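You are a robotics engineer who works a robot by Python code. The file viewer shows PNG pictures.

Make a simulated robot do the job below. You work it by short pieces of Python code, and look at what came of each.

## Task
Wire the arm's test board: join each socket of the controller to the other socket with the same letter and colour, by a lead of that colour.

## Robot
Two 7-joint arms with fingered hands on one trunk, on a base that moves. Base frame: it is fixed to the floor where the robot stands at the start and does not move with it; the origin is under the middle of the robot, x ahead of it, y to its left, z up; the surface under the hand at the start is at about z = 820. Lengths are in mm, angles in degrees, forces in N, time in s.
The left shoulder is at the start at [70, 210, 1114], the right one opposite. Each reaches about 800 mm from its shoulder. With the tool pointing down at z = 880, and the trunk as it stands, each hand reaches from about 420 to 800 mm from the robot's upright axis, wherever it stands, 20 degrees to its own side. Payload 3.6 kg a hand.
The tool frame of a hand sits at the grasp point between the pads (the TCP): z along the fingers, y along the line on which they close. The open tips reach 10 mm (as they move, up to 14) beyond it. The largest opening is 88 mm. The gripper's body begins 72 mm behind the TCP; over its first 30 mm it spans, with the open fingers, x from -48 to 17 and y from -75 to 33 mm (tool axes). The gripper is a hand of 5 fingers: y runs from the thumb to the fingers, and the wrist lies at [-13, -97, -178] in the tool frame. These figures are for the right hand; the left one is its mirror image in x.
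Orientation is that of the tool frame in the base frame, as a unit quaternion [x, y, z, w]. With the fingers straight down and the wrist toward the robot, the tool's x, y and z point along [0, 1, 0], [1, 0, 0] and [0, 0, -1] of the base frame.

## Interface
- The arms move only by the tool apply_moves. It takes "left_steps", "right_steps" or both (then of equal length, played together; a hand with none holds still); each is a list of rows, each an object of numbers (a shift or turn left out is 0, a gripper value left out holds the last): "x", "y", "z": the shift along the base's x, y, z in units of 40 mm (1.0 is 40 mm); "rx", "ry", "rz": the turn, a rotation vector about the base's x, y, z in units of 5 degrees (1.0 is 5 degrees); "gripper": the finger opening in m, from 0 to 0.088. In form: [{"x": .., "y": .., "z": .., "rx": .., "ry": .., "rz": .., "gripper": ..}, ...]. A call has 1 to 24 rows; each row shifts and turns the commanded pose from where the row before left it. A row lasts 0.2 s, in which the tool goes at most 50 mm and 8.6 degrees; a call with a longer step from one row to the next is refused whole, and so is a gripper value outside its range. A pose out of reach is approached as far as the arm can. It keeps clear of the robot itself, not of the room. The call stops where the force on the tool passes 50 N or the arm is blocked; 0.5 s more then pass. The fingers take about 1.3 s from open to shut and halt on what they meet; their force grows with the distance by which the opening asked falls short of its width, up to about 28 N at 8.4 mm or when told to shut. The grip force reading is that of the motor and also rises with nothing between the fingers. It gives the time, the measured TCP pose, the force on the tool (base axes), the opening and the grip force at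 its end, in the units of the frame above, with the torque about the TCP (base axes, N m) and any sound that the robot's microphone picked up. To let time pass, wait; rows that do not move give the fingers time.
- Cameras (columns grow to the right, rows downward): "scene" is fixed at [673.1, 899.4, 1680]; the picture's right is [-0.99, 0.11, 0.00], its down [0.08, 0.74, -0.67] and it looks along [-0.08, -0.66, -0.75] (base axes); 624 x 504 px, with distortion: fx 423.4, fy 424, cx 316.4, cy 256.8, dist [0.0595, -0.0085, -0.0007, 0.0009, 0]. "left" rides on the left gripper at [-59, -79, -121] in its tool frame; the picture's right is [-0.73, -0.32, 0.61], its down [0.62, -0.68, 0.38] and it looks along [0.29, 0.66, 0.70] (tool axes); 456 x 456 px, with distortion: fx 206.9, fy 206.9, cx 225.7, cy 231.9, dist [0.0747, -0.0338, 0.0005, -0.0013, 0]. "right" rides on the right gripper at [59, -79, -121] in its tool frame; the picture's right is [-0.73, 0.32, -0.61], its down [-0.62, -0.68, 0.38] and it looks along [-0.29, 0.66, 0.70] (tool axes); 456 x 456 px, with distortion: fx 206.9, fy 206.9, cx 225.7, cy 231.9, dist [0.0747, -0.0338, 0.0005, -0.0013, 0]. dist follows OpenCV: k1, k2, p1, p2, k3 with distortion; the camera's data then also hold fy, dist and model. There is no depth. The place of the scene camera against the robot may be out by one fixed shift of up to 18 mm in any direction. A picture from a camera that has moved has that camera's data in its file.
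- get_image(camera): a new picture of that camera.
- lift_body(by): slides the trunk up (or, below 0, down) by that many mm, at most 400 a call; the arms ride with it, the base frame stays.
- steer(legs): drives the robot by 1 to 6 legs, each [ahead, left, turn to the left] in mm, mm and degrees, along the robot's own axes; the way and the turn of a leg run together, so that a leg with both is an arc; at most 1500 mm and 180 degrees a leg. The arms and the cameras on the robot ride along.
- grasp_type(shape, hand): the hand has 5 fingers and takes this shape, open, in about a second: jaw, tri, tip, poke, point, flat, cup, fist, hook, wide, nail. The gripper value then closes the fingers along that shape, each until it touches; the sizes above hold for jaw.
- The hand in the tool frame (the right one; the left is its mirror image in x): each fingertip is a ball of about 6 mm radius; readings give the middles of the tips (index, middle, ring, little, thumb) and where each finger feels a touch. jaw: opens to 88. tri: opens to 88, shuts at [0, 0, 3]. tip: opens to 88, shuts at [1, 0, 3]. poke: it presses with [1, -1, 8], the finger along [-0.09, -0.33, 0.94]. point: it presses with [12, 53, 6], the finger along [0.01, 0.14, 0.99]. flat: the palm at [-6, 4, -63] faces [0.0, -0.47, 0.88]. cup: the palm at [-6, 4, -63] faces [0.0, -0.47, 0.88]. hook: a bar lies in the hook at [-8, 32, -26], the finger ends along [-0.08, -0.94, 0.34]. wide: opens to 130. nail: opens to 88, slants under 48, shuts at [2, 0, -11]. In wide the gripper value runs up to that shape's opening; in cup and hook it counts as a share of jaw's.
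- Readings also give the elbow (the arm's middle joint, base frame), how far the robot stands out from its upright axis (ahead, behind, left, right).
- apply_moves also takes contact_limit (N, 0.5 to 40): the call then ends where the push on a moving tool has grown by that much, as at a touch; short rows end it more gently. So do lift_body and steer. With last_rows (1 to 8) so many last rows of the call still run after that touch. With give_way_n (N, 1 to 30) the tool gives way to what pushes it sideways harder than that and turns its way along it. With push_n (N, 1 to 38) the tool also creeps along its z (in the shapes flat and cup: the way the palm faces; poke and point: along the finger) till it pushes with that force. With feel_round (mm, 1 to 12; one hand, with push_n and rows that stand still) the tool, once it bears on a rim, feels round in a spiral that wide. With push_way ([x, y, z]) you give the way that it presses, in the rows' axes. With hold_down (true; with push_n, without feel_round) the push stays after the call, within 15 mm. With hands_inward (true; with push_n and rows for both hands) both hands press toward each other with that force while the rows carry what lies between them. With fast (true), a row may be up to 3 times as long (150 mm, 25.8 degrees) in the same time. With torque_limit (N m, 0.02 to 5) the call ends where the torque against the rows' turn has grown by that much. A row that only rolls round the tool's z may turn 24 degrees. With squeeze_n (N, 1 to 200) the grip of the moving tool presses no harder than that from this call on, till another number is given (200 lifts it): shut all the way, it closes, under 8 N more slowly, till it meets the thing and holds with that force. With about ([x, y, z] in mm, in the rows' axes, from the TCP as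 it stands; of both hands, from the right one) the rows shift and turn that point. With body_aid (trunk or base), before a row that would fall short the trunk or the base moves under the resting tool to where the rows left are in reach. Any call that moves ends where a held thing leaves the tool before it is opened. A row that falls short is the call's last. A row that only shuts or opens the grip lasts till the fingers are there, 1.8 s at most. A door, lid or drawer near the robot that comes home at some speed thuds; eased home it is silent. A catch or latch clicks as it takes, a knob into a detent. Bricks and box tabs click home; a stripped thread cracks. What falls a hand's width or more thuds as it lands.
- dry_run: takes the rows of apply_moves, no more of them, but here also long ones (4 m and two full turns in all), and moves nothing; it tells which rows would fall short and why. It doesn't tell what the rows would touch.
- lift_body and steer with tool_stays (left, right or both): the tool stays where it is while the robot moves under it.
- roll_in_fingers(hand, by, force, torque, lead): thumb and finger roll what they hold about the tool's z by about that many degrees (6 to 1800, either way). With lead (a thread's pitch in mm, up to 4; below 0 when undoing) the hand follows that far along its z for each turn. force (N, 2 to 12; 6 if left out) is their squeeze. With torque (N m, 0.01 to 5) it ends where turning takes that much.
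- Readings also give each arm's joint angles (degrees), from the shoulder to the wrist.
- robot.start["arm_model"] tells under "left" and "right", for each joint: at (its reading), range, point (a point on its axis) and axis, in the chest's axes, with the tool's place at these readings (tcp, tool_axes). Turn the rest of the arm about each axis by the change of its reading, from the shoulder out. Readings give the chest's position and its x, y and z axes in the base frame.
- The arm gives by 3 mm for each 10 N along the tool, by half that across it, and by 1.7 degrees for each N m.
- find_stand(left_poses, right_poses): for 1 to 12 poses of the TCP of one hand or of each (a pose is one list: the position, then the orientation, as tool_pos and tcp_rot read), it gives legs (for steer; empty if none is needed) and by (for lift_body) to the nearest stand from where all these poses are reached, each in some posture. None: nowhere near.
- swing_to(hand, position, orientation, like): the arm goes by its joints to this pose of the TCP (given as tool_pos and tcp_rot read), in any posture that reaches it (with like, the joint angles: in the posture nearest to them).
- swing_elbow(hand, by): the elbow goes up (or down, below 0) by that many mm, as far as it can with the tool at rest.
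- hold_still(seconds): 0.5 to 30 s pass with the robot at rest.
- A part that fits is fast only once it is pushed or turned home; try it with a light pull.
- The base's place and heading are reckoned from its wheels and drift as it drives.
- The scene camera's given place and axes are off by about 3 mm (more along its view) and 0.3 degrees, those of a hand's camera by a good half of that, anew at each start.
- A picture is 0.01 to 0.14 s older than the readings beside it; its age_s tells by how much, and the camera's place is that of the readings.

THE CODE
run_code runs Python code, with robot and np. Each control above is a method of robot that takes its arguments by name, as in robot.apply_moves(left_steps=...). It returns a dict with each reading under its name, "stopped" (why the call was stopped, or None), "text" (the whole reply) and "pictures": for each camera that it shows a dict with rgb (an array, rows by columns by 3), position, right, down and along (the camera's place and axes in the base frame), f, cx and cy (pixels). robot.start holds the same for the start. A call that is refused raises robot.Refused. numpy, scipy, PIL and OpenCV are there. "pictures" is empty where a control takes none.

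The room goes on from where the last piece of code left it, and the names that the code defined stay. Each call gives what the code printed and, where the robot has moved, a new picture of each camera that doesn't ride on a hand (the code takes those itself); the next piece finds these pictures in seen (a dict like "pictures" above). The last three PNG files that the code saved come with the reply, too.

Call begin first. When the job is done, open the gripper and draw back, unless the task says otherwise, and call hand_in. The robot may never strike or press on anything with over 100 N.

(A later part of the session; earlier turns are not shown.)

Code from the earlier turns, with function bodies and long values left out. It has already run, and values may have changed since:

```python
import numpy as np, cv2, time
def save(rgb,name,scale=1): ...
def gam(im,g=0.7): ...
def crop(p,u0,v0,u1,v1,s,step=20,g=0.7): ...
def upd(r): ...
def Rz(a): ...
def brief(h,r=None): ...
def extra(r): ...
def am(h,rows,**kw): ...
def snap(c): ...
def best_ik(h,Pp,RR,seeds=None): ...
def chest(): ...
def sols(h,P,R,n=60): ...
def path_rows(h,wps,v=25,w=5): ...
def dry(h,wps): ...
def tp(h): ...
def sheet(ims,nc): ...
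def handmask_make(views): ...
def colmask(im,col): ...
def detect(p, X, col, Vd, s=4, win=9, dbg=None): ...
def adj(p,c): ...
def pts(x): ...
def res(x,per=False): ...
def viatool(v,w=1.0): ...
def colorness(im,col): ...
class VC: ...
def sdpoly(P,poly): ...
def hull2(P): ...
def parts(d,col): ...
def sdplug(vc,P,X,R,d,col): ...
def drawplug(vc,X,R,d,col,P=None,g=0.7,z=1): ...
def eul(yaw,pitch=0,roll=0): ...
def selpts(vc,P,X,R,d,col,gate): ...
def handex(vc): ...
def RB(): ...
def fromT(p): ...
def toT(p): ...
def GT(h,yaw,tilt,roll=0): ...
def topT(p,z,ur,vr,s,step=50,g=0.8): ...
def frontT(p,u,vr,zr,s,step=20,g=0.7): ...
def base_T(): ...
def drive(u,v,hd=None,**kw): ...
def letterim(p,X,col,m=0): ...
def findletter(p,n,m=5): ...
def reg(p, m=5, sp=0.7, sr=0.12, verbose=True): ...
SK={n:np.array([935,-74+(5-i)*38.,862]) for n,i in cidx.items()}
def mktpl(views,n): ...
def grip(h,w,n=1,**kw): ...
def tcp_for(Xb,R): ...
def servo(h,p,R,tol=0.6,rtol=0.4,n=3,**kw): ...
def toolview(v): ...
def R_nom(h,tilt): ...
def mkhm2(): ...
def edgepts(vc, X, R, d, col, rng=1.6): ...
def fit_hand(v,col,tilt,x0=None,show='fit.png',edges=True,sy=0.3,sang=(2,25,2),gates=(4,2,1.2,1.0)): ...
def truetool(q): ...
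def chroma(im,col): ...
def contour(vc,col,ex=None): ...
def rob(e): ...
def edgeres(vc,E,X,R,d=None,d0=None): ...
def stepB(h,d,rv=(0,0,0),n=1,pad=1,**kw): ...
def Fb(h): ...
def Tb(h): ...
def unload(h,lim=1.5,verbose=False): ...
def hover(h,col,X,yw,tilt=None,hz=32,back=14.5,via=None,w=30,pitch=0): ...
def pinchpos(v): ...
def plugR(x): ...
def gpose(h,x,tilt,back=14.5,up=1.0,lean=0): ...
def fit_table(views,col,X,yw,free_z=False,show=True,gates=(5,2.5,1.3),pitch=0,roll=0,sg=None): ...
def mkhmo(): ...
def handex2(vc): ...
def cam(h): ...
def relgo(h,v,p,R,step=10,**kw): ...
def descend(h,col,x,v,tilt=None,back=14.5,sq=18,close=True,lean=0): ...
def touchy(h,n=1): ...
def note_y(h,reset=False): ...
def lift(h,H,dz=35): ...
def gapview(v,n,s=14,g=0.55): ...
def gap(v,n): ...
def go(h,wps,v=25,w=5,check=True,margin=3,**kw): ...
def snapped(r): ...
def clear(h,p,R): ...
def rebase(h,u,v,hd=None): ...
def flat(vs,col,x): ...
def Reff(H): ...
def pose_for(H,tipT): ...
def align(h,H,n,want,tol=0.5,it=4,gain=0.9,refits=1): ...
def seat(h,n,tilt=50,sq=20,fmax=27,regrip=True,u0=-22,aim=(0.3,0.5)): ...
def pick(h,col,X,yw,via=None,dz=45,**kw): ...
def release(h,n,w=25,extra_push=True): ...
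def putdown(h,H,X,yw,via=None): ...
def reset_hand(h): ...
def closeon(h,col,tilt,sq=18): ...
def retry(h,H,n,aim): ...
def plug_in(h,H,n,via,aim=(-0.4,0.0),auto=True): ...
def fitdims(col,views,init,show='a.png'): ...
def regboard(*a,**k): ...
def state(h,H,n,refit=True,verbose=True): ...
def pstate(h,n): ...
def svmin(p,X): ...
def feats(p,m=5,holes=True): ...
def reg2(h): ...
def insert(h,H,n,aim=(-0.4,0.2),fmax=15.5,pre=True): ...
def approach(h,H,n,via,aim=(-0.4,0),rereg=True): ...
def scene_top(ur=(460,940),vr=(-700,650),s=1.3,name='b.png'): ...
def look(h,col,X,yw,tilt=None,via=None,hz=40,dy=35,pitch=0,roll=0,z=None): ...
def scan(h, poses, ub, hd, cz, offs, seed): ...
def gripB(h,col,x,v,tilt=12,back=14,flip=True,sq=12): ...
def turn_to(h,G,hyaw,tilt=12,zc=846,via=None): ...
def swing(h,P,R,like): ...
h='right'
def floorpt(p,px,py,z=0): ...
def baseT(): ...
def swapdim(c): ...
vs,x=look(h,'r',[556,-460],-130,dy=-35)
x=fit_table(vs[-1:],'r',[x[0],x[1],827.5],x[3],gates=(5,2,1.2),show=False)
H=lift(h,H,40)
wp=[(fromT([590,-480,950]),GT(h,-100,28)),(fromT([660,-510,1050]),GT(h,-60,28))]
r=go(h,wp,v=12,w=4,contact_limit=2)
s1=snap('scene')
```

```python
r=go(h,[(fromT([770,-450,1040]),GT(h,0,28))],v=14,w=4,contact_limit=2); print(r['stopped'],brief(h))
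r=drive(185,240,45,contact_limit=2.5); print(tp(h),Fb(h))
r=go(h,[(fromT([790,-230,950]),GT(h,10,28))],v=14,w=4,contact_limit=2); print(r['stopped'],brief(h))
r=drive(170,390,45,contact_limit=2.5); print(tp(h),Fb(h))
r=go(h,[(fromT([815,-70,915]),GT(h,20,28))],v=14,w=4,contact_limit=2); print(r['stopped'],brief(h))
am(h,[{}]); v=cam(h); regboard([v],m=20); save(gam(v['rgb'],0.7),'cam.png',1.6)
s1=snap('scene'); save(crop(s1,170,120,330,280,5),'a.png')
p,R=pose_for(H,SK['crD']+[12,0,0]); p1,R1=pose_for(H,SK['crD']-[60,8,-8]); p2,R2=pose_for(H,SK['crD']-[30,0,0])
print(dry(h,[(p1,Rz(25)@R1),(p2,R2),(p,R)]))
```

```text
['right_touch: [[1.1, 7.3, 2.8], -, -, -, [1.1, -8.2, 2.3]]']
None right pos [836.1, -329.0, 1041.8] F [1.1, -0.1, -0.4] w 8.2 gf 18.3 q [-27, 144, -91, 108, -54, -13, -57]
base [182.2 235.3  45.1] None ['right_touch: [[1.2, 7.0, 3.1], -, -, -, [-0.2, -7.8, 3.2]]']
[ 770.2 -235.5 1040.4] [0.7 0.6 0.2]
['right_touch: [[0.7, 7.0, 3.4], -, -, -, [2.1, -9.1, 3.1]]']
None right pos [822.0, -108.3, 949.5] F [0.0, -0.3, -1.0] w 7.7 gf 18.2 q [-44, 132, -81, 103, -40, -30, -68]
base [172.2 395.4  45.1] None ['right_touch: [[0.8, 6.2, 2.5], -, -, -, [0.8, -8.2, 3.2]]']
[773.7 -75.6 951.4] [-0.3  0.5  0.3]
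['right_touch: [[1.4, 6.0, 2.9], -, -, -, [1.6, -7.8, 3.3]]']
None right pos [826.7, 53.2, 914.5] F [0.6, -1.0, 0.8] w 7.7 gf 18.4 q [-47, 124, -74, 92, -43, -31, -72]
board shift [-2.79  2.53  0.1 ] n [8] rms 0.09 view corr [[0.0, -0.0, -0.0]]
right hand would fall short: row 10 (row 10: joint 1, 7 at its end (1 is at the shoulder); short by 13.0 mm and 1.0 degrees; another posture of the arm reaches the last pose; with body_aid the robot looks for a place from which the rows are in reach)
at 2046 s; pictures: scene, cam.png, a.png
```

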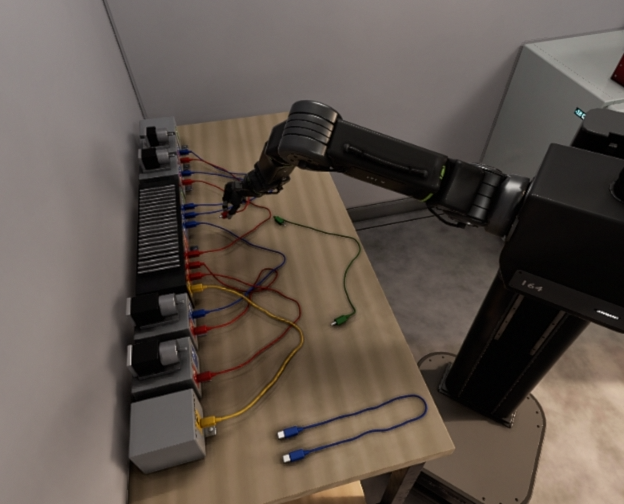

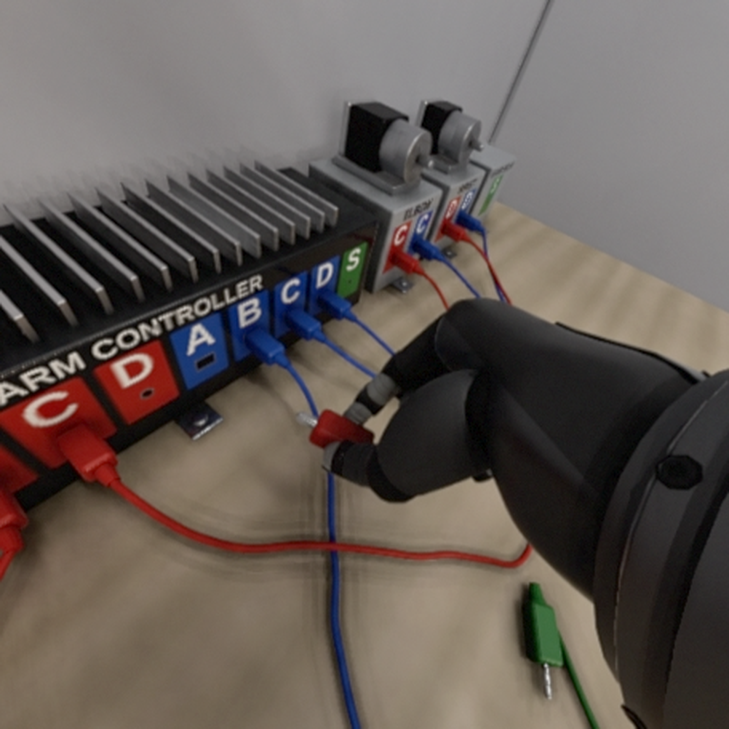

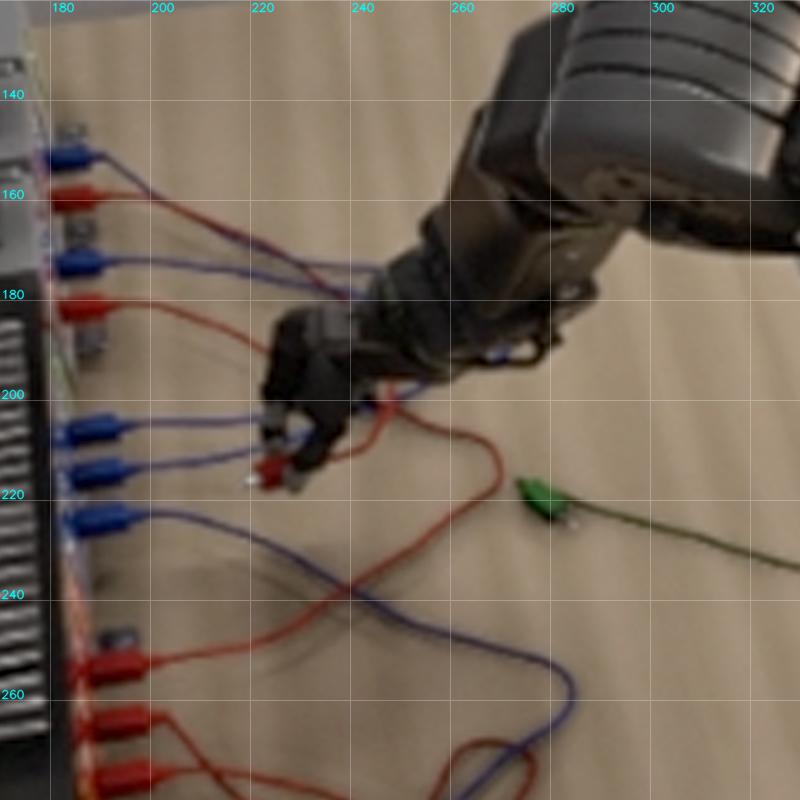

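```python
r=drive(165,475,45,tool_stays='right'); print(tp(h),brief(h))
am(h,[{}]); v=cam(h); regboard([v]); H=lift(h,H,0)
p,R=pose_for(H,SK['crD']+[12,0,0]); p1,R1=pose_for(H,SK['crD']-[60,8,-8]); p2,R2=pose_for(H,SK['crD']-[30,0,0])
t=dry(h,[(p1,Rz(25)@R1),(p2,R2),(p,R)]); print(t); assert 'every row' in t
ok,H=plug_in(h,H,'crD',[])
print(ok,brief(h))
```

```text
base [171.5 477.6  45.1] None ['right_touch: [[1.0, 7.0, 3.0], -, -, -, [1.7, -7.5, 1.8]]']
[818.9 -72.2 914.5] right pos [828.5, 55.0, 914.5] F [-0.5, 0.5, 0.3] w 8.1 gf 17.2 q [-39, 111, -83, 70, -66, -27, -53]
board shift [ 2.21  1.51 -0.02] n [9] rms 0.10 view corr [[-0.1, 0.4, 0.5]]
[817.9 -72.5 915.6] [-0.1 -0.2 -0.5] gf 18.1 ['right_touch: [[0.9, 7.1, 2.7], -, -, -, [1.0, -7.8, 2.2]]']
in hand [-15.6  -0.8   1.6  -1.6  -5.7   0.4] tip(tool) [22.66 -0.08 14.05] n 77 0 res 0.28
every row is in reach
['right_touch: [[0.1, 6.5, 2.1], -, -, -, [-0.1, -7.8, 1.8]]']
['right_touch: [[-0.4, 7.5, 3.0], -, -, -, [0.2, -7.9, 2.0]]']
right pos [884.0, 99.8, 866.2] F [0.07, -0.28, -0.13] w 8.1 gf 17.5 q [-39, 105, -52, 56, -71, 17, -52]
board shift [0.19 0.11 0.1 ] n [9, 6] rms 0.14 view corr [[0.2, -0.2, 0.2], [-0.1, 0.3, -0.1]]
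in hand [-15.7  -0.8   1.8  -1.3  -5.9   1.1] tip(tool) [22.72 -0.28 14.12] n 76 0 res 0.30
tip-socket [-30.64  -0.85   0.03] ypr [-1.2 -1.4  1.2] F [ 0.  -0.3 -0.1]
tip-socket [-14.8   -0.26   0.67] ypr [-1.3 -1.8  1.1] F [ 0.4 -0.4  0.3]
tip-socket [-13.22  -0.55  -0.86] ypr [-1.3 -1.8  1. ] F [-0.1 -0.1  0.2]
in hand [-15.6  -0.7   1.9  -1.5  -6.2   1.3] tip(tool) [22.67 -0.12 14.04] n 74 0 res 0.39
tip-socket [-4.73 -0.89  0.17] ypr [-1.6 -2.1  1.1] F [ 0.2  0.1 -0.1]
  tip [-3.5 -0.7 -0.5] F [-0.2 -0.1 -0. ] x (1.5, 0.9)  
  tip [-2.2 -0.5  0.9] F [-0.1  0.1 -0.2] x (1.0, 1.6)  
  tip [-0.4 -0.7  0.3] F [ 0.   0.1 -0.2] x (1.8, 0.1)  
  tip [ 1.2 -0.5 -0.4] F [-0.  -0.3  0. ] x (0.2, 0.4)  
  tip [ 0.6 -0.5  0.4] F [-1.6 -0.5 -0.5] x (0.5, 0.5)  
  tip [ 1.4 -0.6 -0.4] F [-3.9 -0.8 -1.3] x (1.3, 1.2)  
  tip [ 3.  -2.1 -0.5] F [-4.3 -1.  -0.4] x (1.5, 0.6)  
  tip [ 5.2 -1.9  0.9] F [-6.2 -1.3 -0.7] x (0.8, 0.3)  
  tip [ 5.4 -3.1  1.3] F [-8.2 -2.3 -0.5] x (-0.5, -0.7)  
  tip [ 7.  -2.8  1.7] F [-10.8  -0.6   0.1] x (0.4, -0.7)  
  tip [ 9.9 -1.6  0.9] F [-10.1  -1.9  -0.1] x (0.3, 0.0) SNAP 

final push [-12.5  -1.1  -0.2]
released; gap -0.9 []
True right pos [906.7, 104.3, 890.0] F [-0.09, -0.33, 0.37] w 30.9 gf 0.0 q [-36, 104, -50, 51, -66, 22, -63]
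at 2091 s; pictures: scene, fit.png, ins.png, rel.png
```

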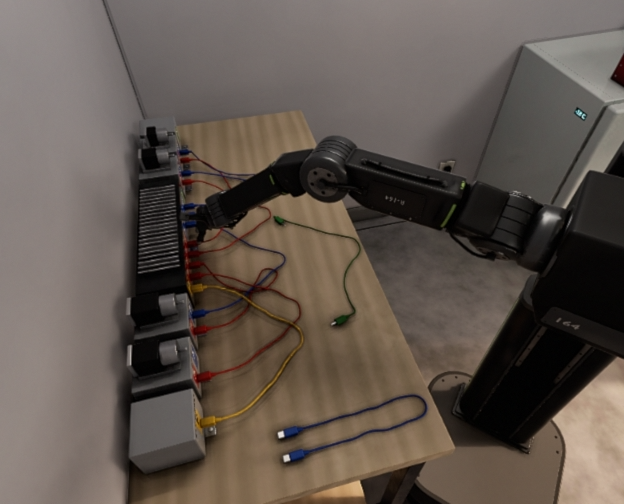

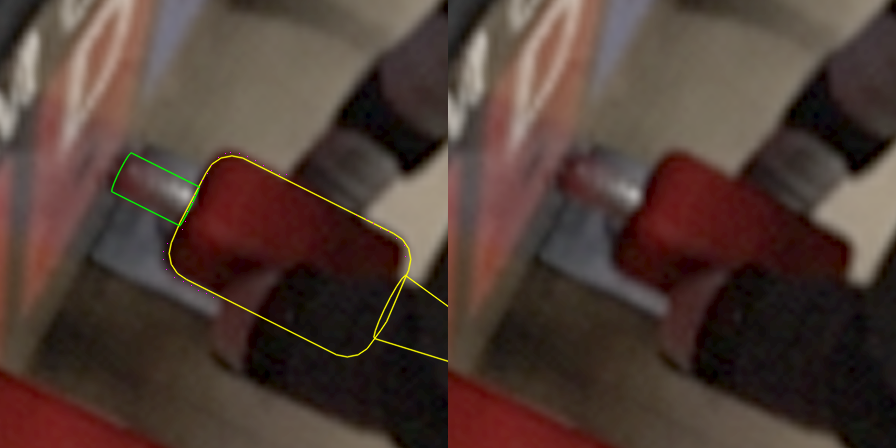

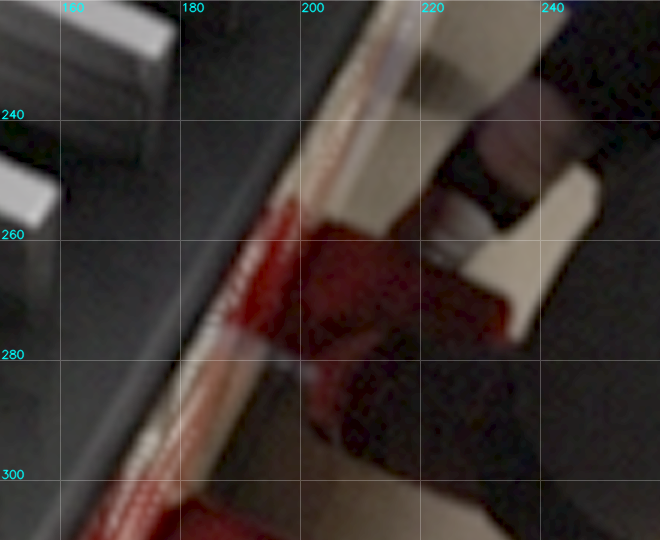

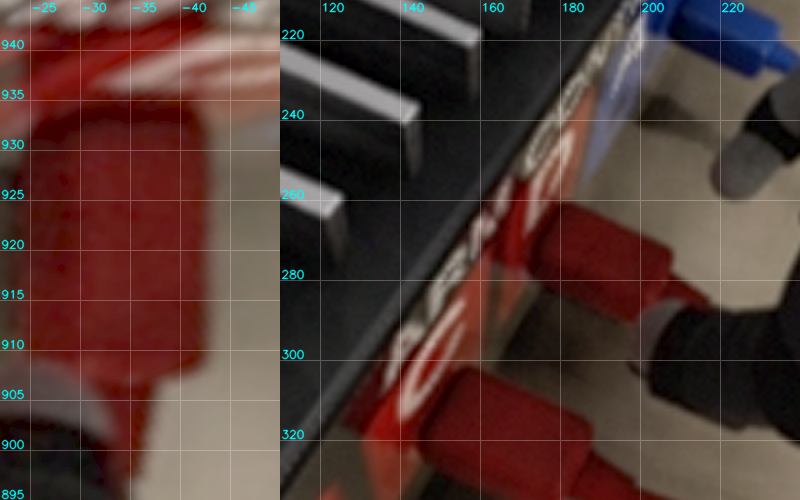

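```python
go(h,[(fromT([850,-40,930]),GT(h,0,28)),(fromT([800,-30,980]),GT(h,10,28))])
p=scene_top((460,940),(-700,400),1.5)
r=drive(-30,740,45); print(tp(h),brief(h))
vs,x=look(h,'g',[615,272],15,dy=35,via=[(fromT([590,240,920]),GT(h,5,28))])
print(x,brief(h))
```

```text
base [-35.4 739.   45.4] None []
[600.8 241.3 978.8] right pos [569.3, 335.3, 978.8] F [-0.1, 0.5, 0.9] w 31.0 gf 0.2 q [-40, 129, -85, 91, -59, -24, -50]
plug [617.7 275.  827.3  16.5   0.    0. ] n [215] res 0.19
plug [617.  275.5 829.3  15.9   0.3  15.4] n [228, 215] res 0.23
[616.98 275.48 829.32  15.93   0.31  15.42] right pos [534.0, 348.1, 869.7] F [-0.05, -0.52, -0.15] w 31.0 gf 0.0 q [-6, 115, -91, 93, -14, -24, -122]
at 2107 s; pictures: scene, b.png, cam.png, tab.png
```

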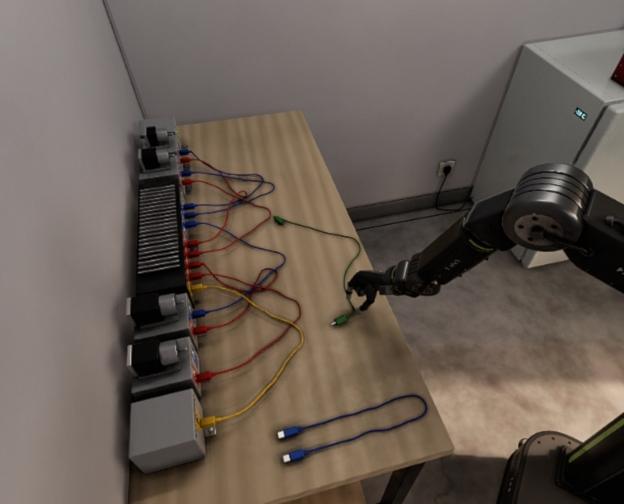

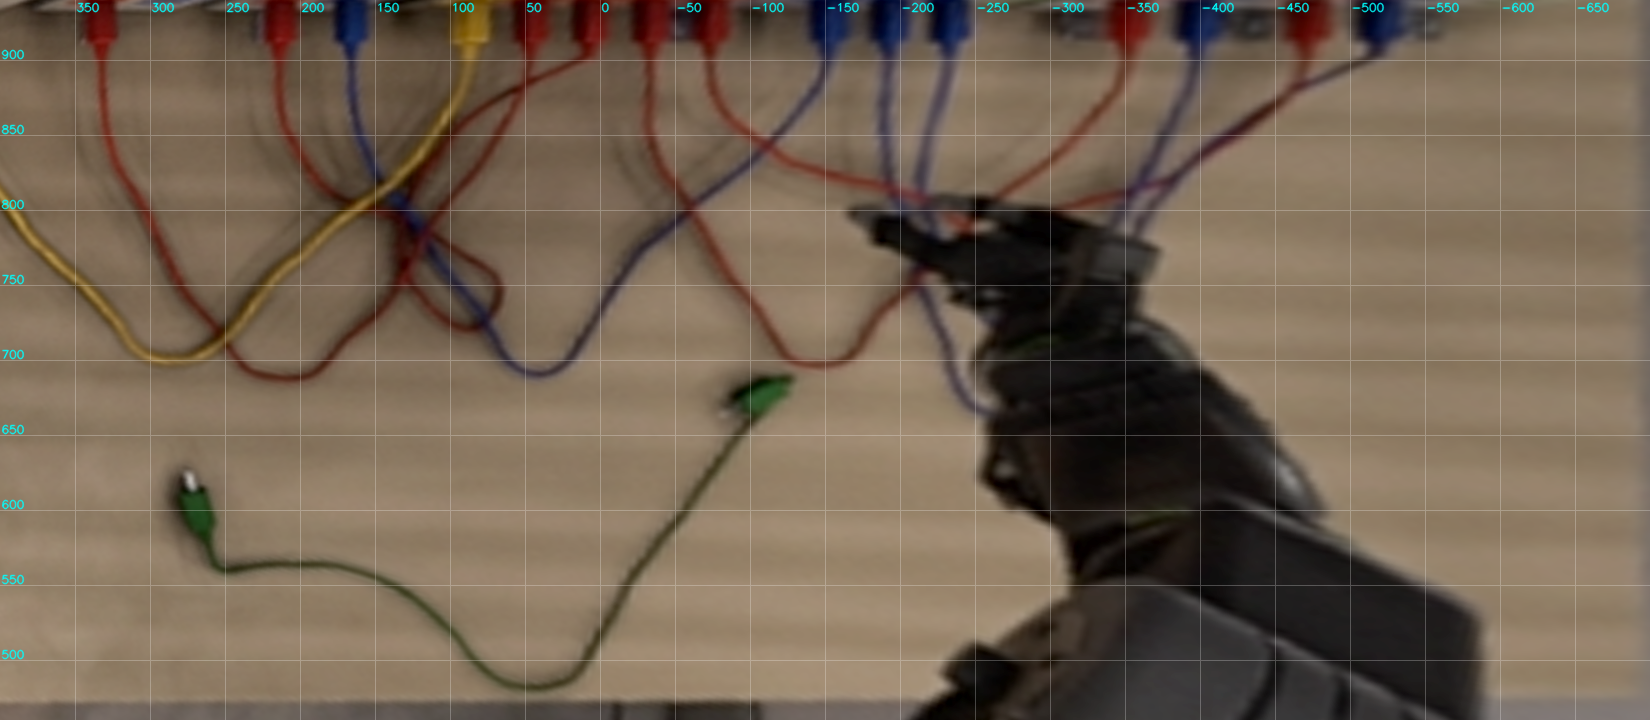

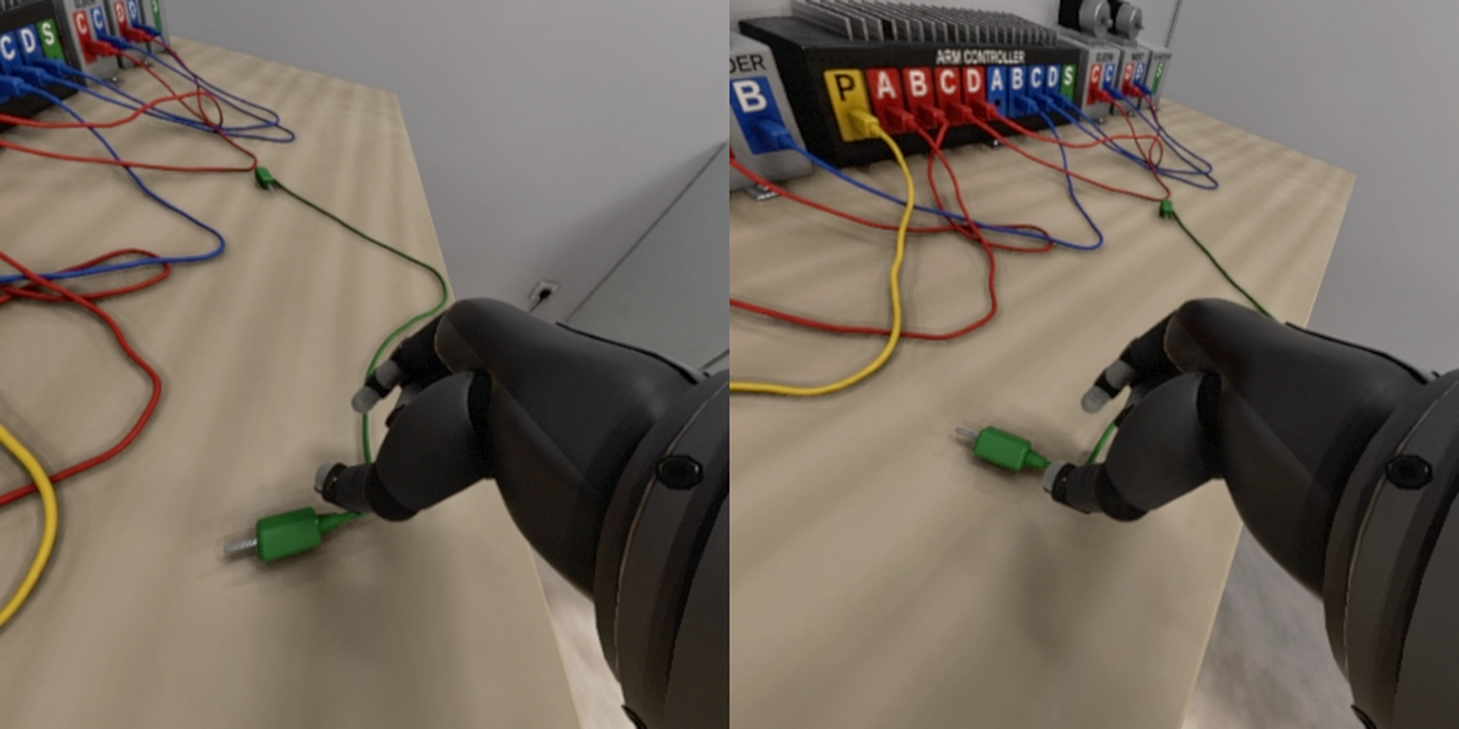

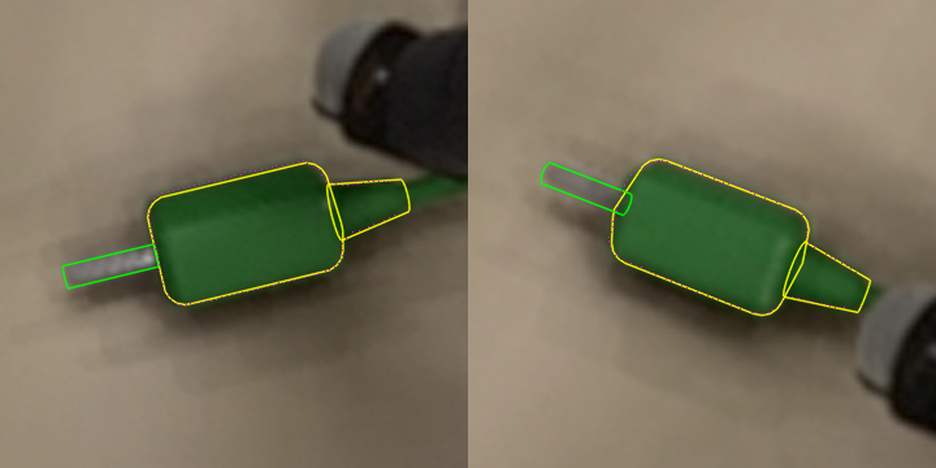

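```python
for r0 in (-70,-45,-20,15,45,70):
    xx=fit_table(vs,'g',x[:3],x[3],free_z=True,gates=(4,2,1.2),roll=r0,show=False)
save(np.hstack([crop(vs[0],130,300,230,370,7,g=0.6),crop(vs[1],130,250,230,320,7,g=0.6)]),'a.png')
```

```text
plug [617.  275.5 829.4  15.9   0.3 -54.8] n [225, 219] res 0.21
plug [617.  275.5 829.4  15.8   0.3 -47.3] n [225, 219] res 0.19
plug [616.4 276.7 831.6  18.1  -3.3 -17.3] n [203, 219] res 0.38
plug [617.  275.5 829.4  15.9   0.3  20.1] n [225, 219] res 0.21
plug [616.9 275.7 830.1  16.6  -1.9  27.9] n [225, 220] res 0.21
plug [616.8 275.8 830.5  16.9  -2.8  32.4] n [224, 220] res 0.23
at 2107 s; pictures: a.png
```

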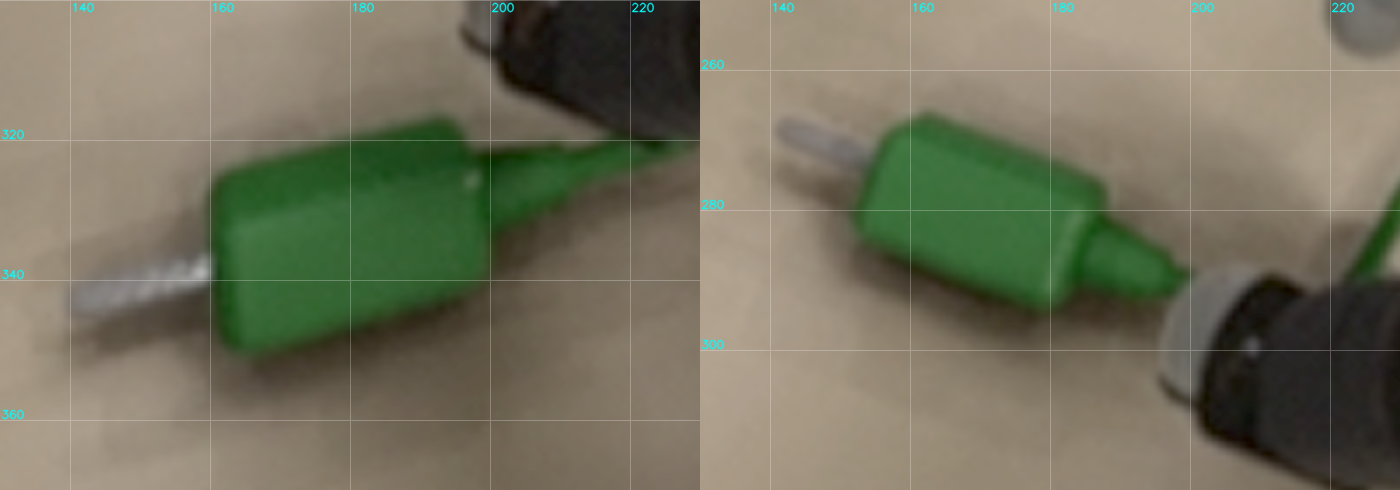

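```python
x=np.array([617,275.5,829.2,15.9,0,-47.])
H=descend(h,'g',x,vs[1])
r=stepB(h,[0,0,40],n=4,pad=2); print(brief(h),extra(r))
v=cam(h); save(crop(v,165,235,255,310,8,g=0.7),'a.png'); print(H)
```

```text
plug [617.8 275.  829.2  16.3   0.  -47. ] n [112] res 0.19
down [601.9 270.9 833.4] err [ 0.6 -0.3  0.2] [-0.6  0.4 -0.5] w 31.0
right pos [566.3, 365.0, 833.3] F [-0.2, 0.15, 0.25] w 15.7 gf 18.1 q [-14, 108, -80, 84, -8, -23, -128] ['right_touch: [[0.1, 8.2, 3.0], -, -, -, [0.3, -7.4, 0.2]]']
in hand [-12.8   0.8   1.5  -0.3   0.6  -0.3] tip(tool) [22.77  0.93 17.13] n 51 0 res 0.29
right pos [567.5, 364.9, 871.4] F [-0.54, -0.11, 0.14] w 14.4 gf 18.7 q [-12, 114, -83, 89, -10, -21, -125] ['right_touch: [[0.0, 8.8, 3.7], -, -, -, [0.8, -7.1, 0.2]]']
{'x': array([-12.76,   0.77,   1.52,  -0.33,   0.59,  -0.32]), 'X': array([10.48,  0.85, 10.43]), 'R': array([[ 0.88,  0.  ,  0.48],
       [ 0.01, -1.  , -0.01],
       [ 0.48,  0.01, -0.88]]), 'tip': array([22.77,  0.93, 17.13]), 'col': 'g', 'im': array([[[170, 156, 137],
        [170, 156, 137],
        [170, 156, 137],
        ...,
        [ 81,  78,  72],
        [ 78,  76,  70],
        [ 76,  72,  67]],

       [[170, 156, 137],
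        [170, 156, 137],
        [170, 156, 137],
        ...,
        [ 85,  82,  76],
        [ 82,  80,  74],
        [ 80,  77,  72]],

       [[170, 156, 137],
        [170, 156, 137],
        [170, 156, 137],
        ...,
        [ 87,  85,  80],
        [ 86,  82,  78],
        [ 83,  81,  76]],

       ...,

       [[167, 153, 136],
        [167, 153, 136],
        [167, 153, 136],
        ...,
        [ 24,  21,  21],
        [ 21,  21,  21],
        [ 21,  21,  21]],

       [[167, 153, 136],
        [167, 153, 136],
        [167, 153, 135],
        ...,
        [ 24,  21,  21],
        [ 21,  21,  21],
        [ 21,  21,  21]],

       [[167, 153, 136],
        [167, 153, 135],
        [167, 153, 135],
        ...,
        [ 24,  24,  21],
        [ 21,  21,  21],
        [ 21,  21,  21]]], shape=(448, 448, 3), dtype=uint8), 'tilt': 28}
at 2119 s; pictures: scene, pre.png, fit.png, a.png
```

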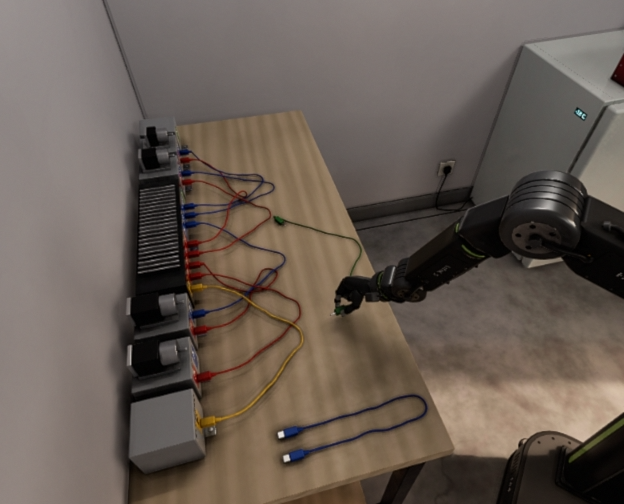

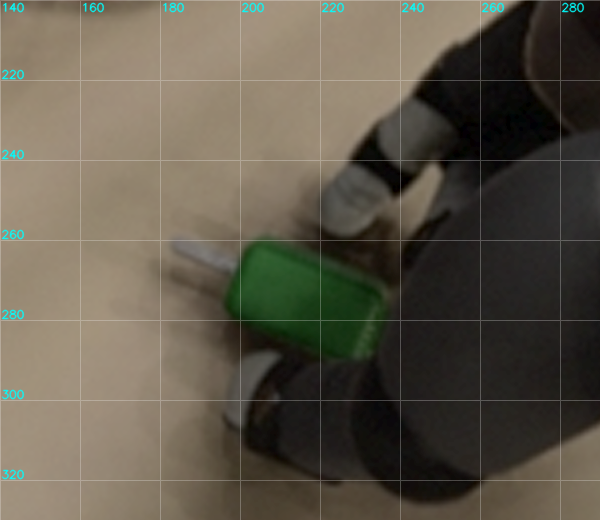

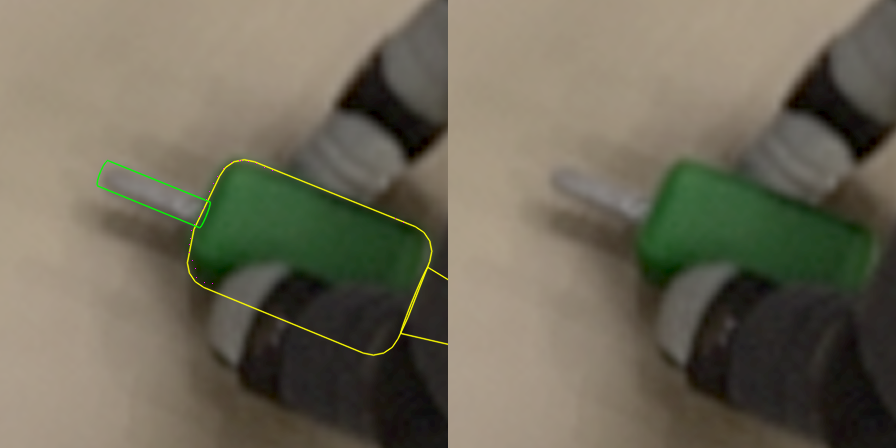

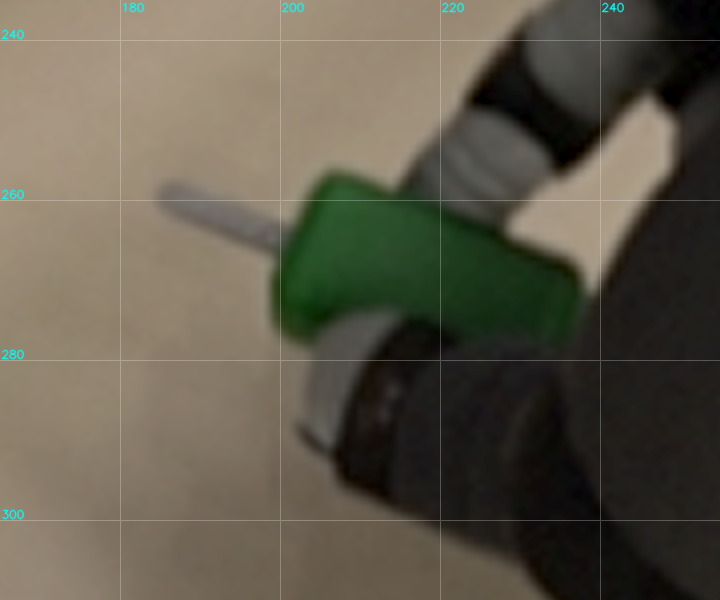

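```python
H=lift(h,H,0)
r=go(h,[(fromT([660,240,900]),GT(h,25,35))],v=16,w=4,contact_limit=3); print(r['stopped'],brief(h))
upd(robot.lift_body(by=205,contact_limit=3))
r=drive(-20,540,45,contact_limit=3); print(tp(h))
for P,yw,tl in (([680,60,1250],40,50),([680,60,1250],30,45),([690,20,1250],35,50)):
    print(dry(h,[(fromT(P),GT(h,yw,tl)),(fromT([690,70,1450]),GT(h,40,60))])[:150])
```

```text
[603.5 270.7 871.6] [ 0.9 -0.2  0.3] gf 18.0 ['right_touch: [[-0.1, 9.1, 3.3], -, -, -, [1.2, -7.4, 1.5]]']
in hand [-12.6   0.5   1.8  -2.1   1.   -0.2] tip(tool) [22.35  1.53 17.52] n 57 0 res 0.26
['right_touch: [[0.7, 8.1, 3.2], -, -, -, [0.3, -6.7, 1.7]]']
None right pos [626.4, 343.4, 903.3] F [-1.4, 0.1, 0.3] w 14.4 gf 17.8 q [27, 110, -104, 70, -48, -10, -108]
base [-13.8 532.5  45.2] None ['right_touch: [[1.1, 8.2, 2.7], -, -, -, [2.2, -6.3, 1.0]]']
[ 682.    37.3 1107.5]
every row is in reach
every row is in reach
every row is in reach
at 2145 s; pictures: scene, fit.png
```

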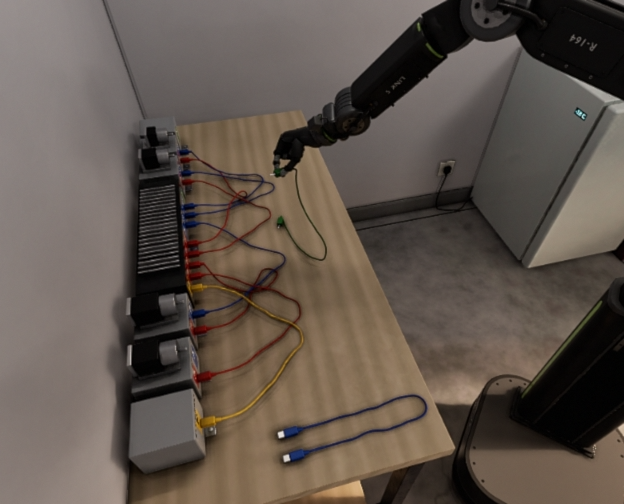

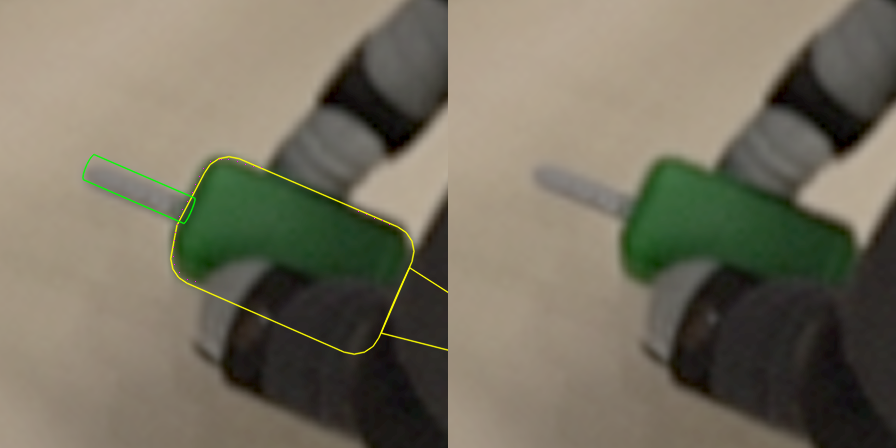

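```python
r=go(h,[(fromT([685,40,1250]),GT(h,35,50))],v=14,w=4,contact_limit=2); print(r['stopped'],brief(h))
r=drive(-30,400,45,contact_limit=3); print(tp(h))
ims=[]
for z,tl in ((1350,55),(1450,60)):
    P=tp(h); r=go(h,[(fromT([P[0]+3,P[1]+10,z]),GT(h,40,tl))],v=9,w=3,contact_limit=2); am(h,[{},{}]); print(r['stopped'],tp(h),brief(h))
    ims.append(crop(snap('scene'),220,60,360,260,4))
save(np.hstack(ims),'a.png')
```

```text
['right_touch: [[1.0, 7.3, 1.7], -, -, -, [1.0, -7.6, 1.4]]']
None right pos [682.0, 149.1, 1248.6] F [-1.0, 0.3, 0.0] w 14.7 gf 18.1 q [79, 131, -97, 73, -66, 19, -131]
base [-30.1 401.2  45.5] None ['right_touch: [[1.1, 7.6, 1.8], -, -, -, [0.7, -6.5, 1.2]]']
[ 662.8  -96.9 1250.5]
['right_touch: [[1.9, 7.9, 2.2], -, -, -, [1.0, -6.2, 0.3]]']
None [ 667.   -86.1 1348.2] right pos [682.5, 21.0, 1348.2] F [0.19, -0.34, -0.04] w 14.7 gf 17.9 q [79, 132, -81, 69, -61, 34, -138]
['right_touch: [[1.4, 7.2, 1.9], -, -, -, [1.3, -6.7, 1.6]]']
None [ 668.9  -76.5 1449. ] right pos [683.0, 30.8, 1449.0] F [0.12, -0.21, -0.45] w 14.7 gf 18.2 q [70, 132, -66, 65, -59, 40, -134]
at 2169 s; pictures: scene, a.png
```

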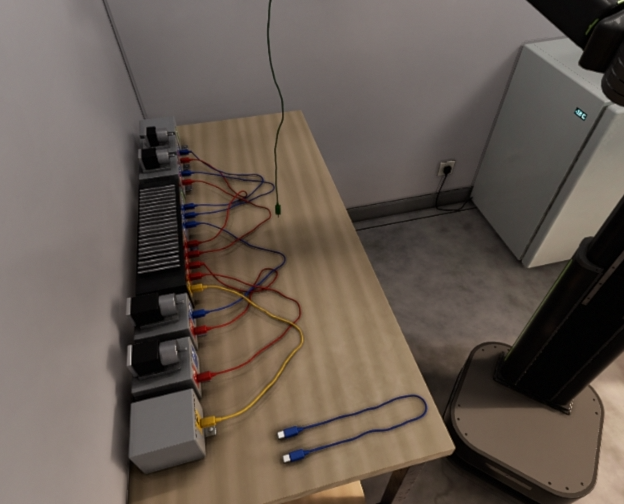

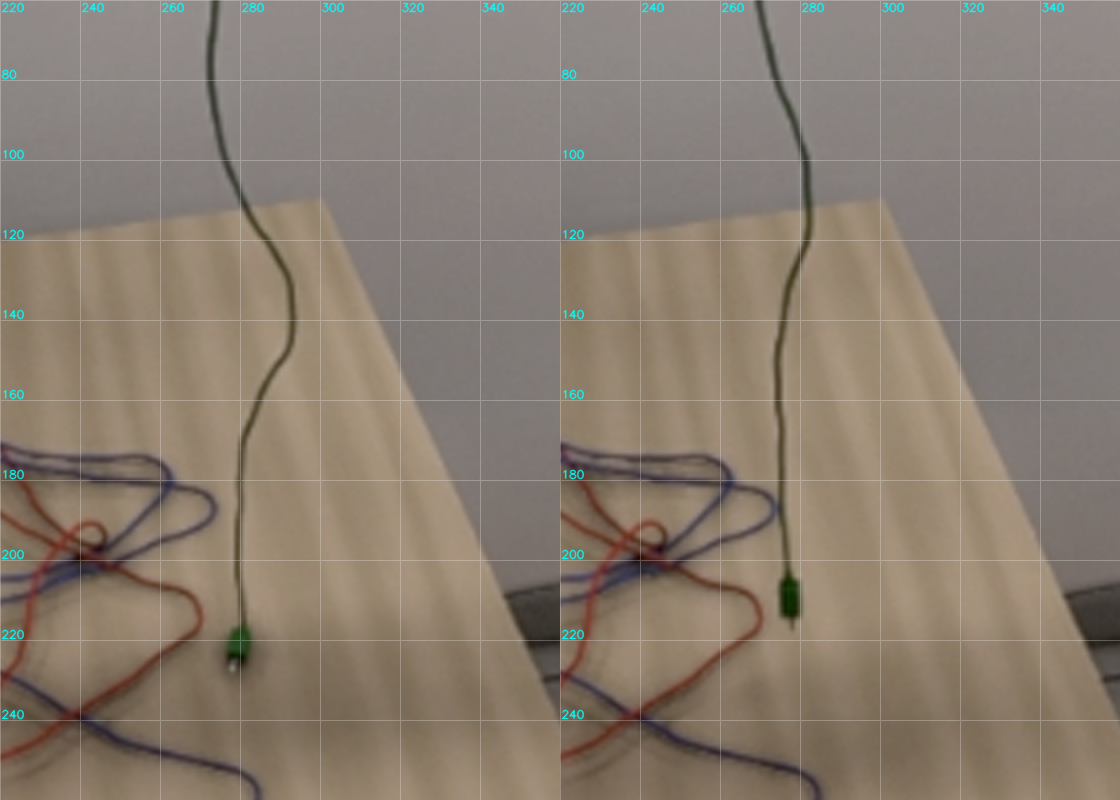

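```python
upd(robot.lift_body(by=12,contact_limit=3))
r=am(h,[{}]); print(toT(np.array(r['right_elbow'])).round(),r['stands out'])
e=toT(np.array(r['right_elbow']))[1]-450; print(e); assert e>-690
r=drive(-45,-45,45,contact_limit=3); print(tp(h),brief(h))
upd(robot.hold_still(seconds=3))
s1=snap('scene'); save(crop(s1,200,40,360,200,5),'a.png')
```

```text
[ 222.    6. 1465.] [592.0, 267.0, 484.0, 867.0]
-444.04646532555137
base [-46.8 -52.9  45.7] None ['right_touch: [[1.4, 7.8, 1.8], -, -, -, [0.8, -7.0, 1.8]]']
[ 655.9 -526.5 1460.6] right pos [735.7, -416.3, 1460.6] F [0.2, 0.7, -0.7] w 14.7 gf 18.4 q [70, 132, -65, 65, -60, 41, -134]
at 2186 s; pictures: scene, a.png
```

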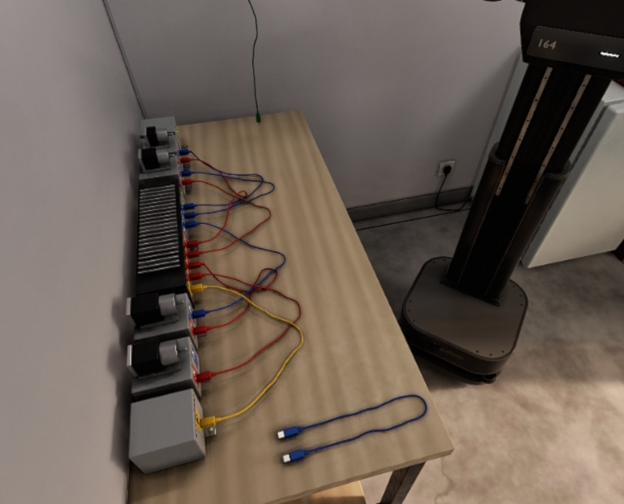

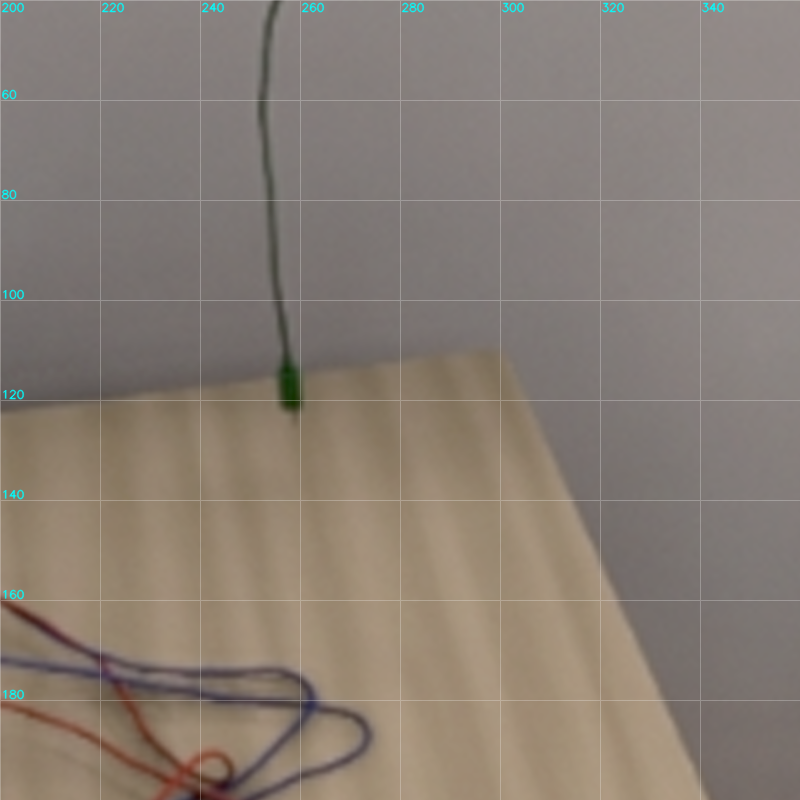

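```python
ims=[]
upd(robot.lift_body(by=-62,contact_limit=3)); ims.append(crop(snap('scene'),210,80,330,200,3.6))
b=baseT(); r=drive(b[0],b[1]+110,45,contact_limit=3)
upd(robot.lift_body(by=-60,contact_limit=3)); ims.append(crop(snap('scene'),210,80,330,200,3.6))
b=baseT(); r=drive(b[0]+20,b[1]+110,45,contact_limit=3)
upd(robot.lift_body(by=-92,contact_limit=3)); ims.append(crop(snap('scene'),210,80,330,200,3.6))
print(tp(h),brief(h),am(h,[{}])['chest position'])
save(np.hstack(ims),'a.png')
P=tp(h)
for d,yw,tl in (([20,-20,-150],40,40),([20,-20,-150],30,40),([20,-40,-200],25,30)):
    print(dry(h,[(fromT(P+d),GT(h,yw,tl))])[:120])
```

```text
base [-48.7  55.6  44.7] None ['right_touch: [[0.7, 7.6, 2.1], -, -, -, [0.4, -7.1, 1.6]]']
base [-26.2 172.5  44.9] None ['right_touch: [[0.6, 8.1, 1.5], -, -, -, [2.4, -6.5, 1.6]]']
[ 668.4 -309.7 1249.6] right pos [716.5, -200.0, 1249.6] F [0.0, 0.0, 0.1] w 14.8 gf 18.0 q [71, 131, -65, 65, -60, 41, -134] [-41.4, 173.8, 1181.5]
every row is in reach
every row is in reach
every row is in reach
at 2214 s; pictures: scene, a.png
```

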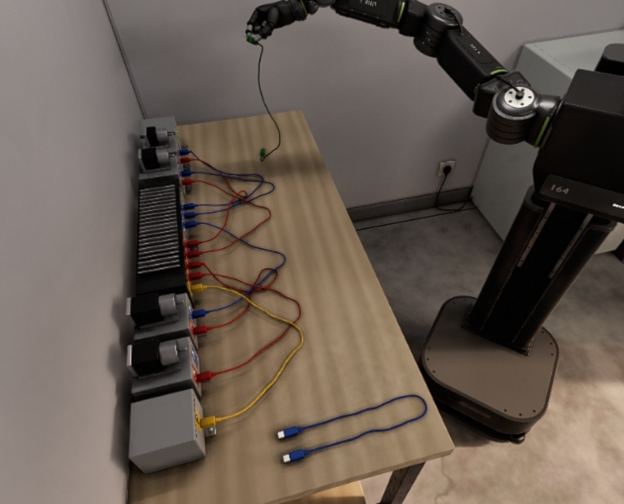

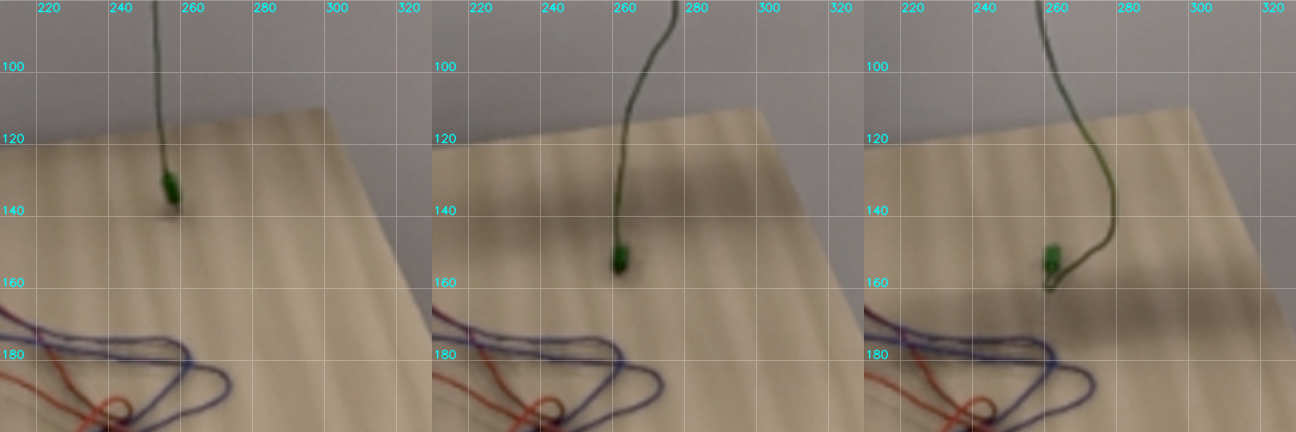

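```python
P=tp(h)
r=go(h,[(fromT(P+[20,-20,-120]),GT(h,30,40))],v=14,w=4,contact_limit=3); print(r['stopped'],brief(h))
r=drive(60,285,45,contact_limit=3); print(tp(h))
r=go(h,[(fromT([790,-225,990]),GT(h,25,28))],v=14,w=4,contact_limit=3); print(r['stopped'],brief(h))
r=drive(175,270,45,tool_stays='right'); print(tp(h),brief(h))
r=go(h,[(fromT([830,-238,915]),GT(h,25,28))],v=14,w=4,contact_limit=3); print(r['stopped'],brief(h))
am(h,[{}]); v=cam(h); regboard([v],m=22); regboard([v]); H=lift(h,H,0)
p,R=pose_for(H,SK['cgS']+[16,0,0]); p1,R1=pose_for(H,SK['cgS']-[60,8,-8]); p2,R2=pose_for(H,SK['cgS']-[30,0,0])
t=dry(h,[(p1,Rz(25)@R1),(p2,R2),(p,R)]); print(t)
save(gam(v['rgb'],0.7),'cam.png',1.6)
save(frontT(v,935,(-330,-130),(835,905),6),'a.png')
d=detect(v,fromT(SK['cgS']),'g',RB()[:,1]); print(d and (d['off'],d['area']))
for n in ('cbD','urC'): 
    pass
```

```text
['right_touch: [[1.3, 7.5, 2.7], -, -, -, [2.6, -7.0, 2.5]]']
None right pos [740.4, -216.6, 1128.3] F [-0.3, 0.4, 0.5] w 14.8 gf 18.5 q [56, 128, -79, 68, -72, 31, -117]
base [ 60.7 284.4  44.5] None ['right_touch: [[1.4, 8.2, 2.4], -, -, -, [1.0, -6.9, 1.7]]']
[ 775.2 -217.8 1127.8]
['right_touch: [[1.1, 8.0, 1.0], -, -, -, [2.0, -6.8, 1.2]]']
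None right pos [826.6, -98.2, 991.4] F [-0.6, 0.1, -1.1] w 14.8 gf 17.3 q [47, 114, -91, 60, -78, 23, -104]
base [178.9 270.1  44.5] None ['right_touch: [[1.5, 7.0, 2.0], -, -, -, [1.0, -7.4, 2.4]]']
[ 792.2 -230.3  990.1] right pos [827.4, -103.4, 990.1] F [0.1, -0.2, -0.2] w 14.8 gf 17.9 q [45, 134, -100, 92, -116, 14, -63]
['right_touch: [[0.6, 8.2, 1.1], -, -, -, [1.6, -7.1, 1.8]]']
None right pos [867.5, -103.7, 917.3] F [0.1, 0.0, -0.3] w 14.8 gf 17.6 q [57, 121, -110, 79, -124, 15, -58]
board shift [-2.09 -8.76 -0.12] n [7] rms 0.14 view corr [[0.0, -0.2, -0.3]]
board shift [-0.01 -0.03 -0.  ] n [7] rms 0.13 view corr [[0.1, -0.2, -0.2]]
[ 834.3 -227.5  917.3] [ 0.   0.  -0.2] gf 17.4 ['right_touch: [[0.8, 7.9, 2.6], -, -, -, [1.2, -6.8, 1.7]]']
in hand [-13.5  -0.    2.2  -1.   -1.1   0.4] tip(tool) [23.51  0.48 17.37] n 62 0 res 0.18
every row is in reach
(array([-0.31, -1.01]), np.float64(16.75))
at 2242 s; pictures: scene, fit.png, cam.png, a.png
```

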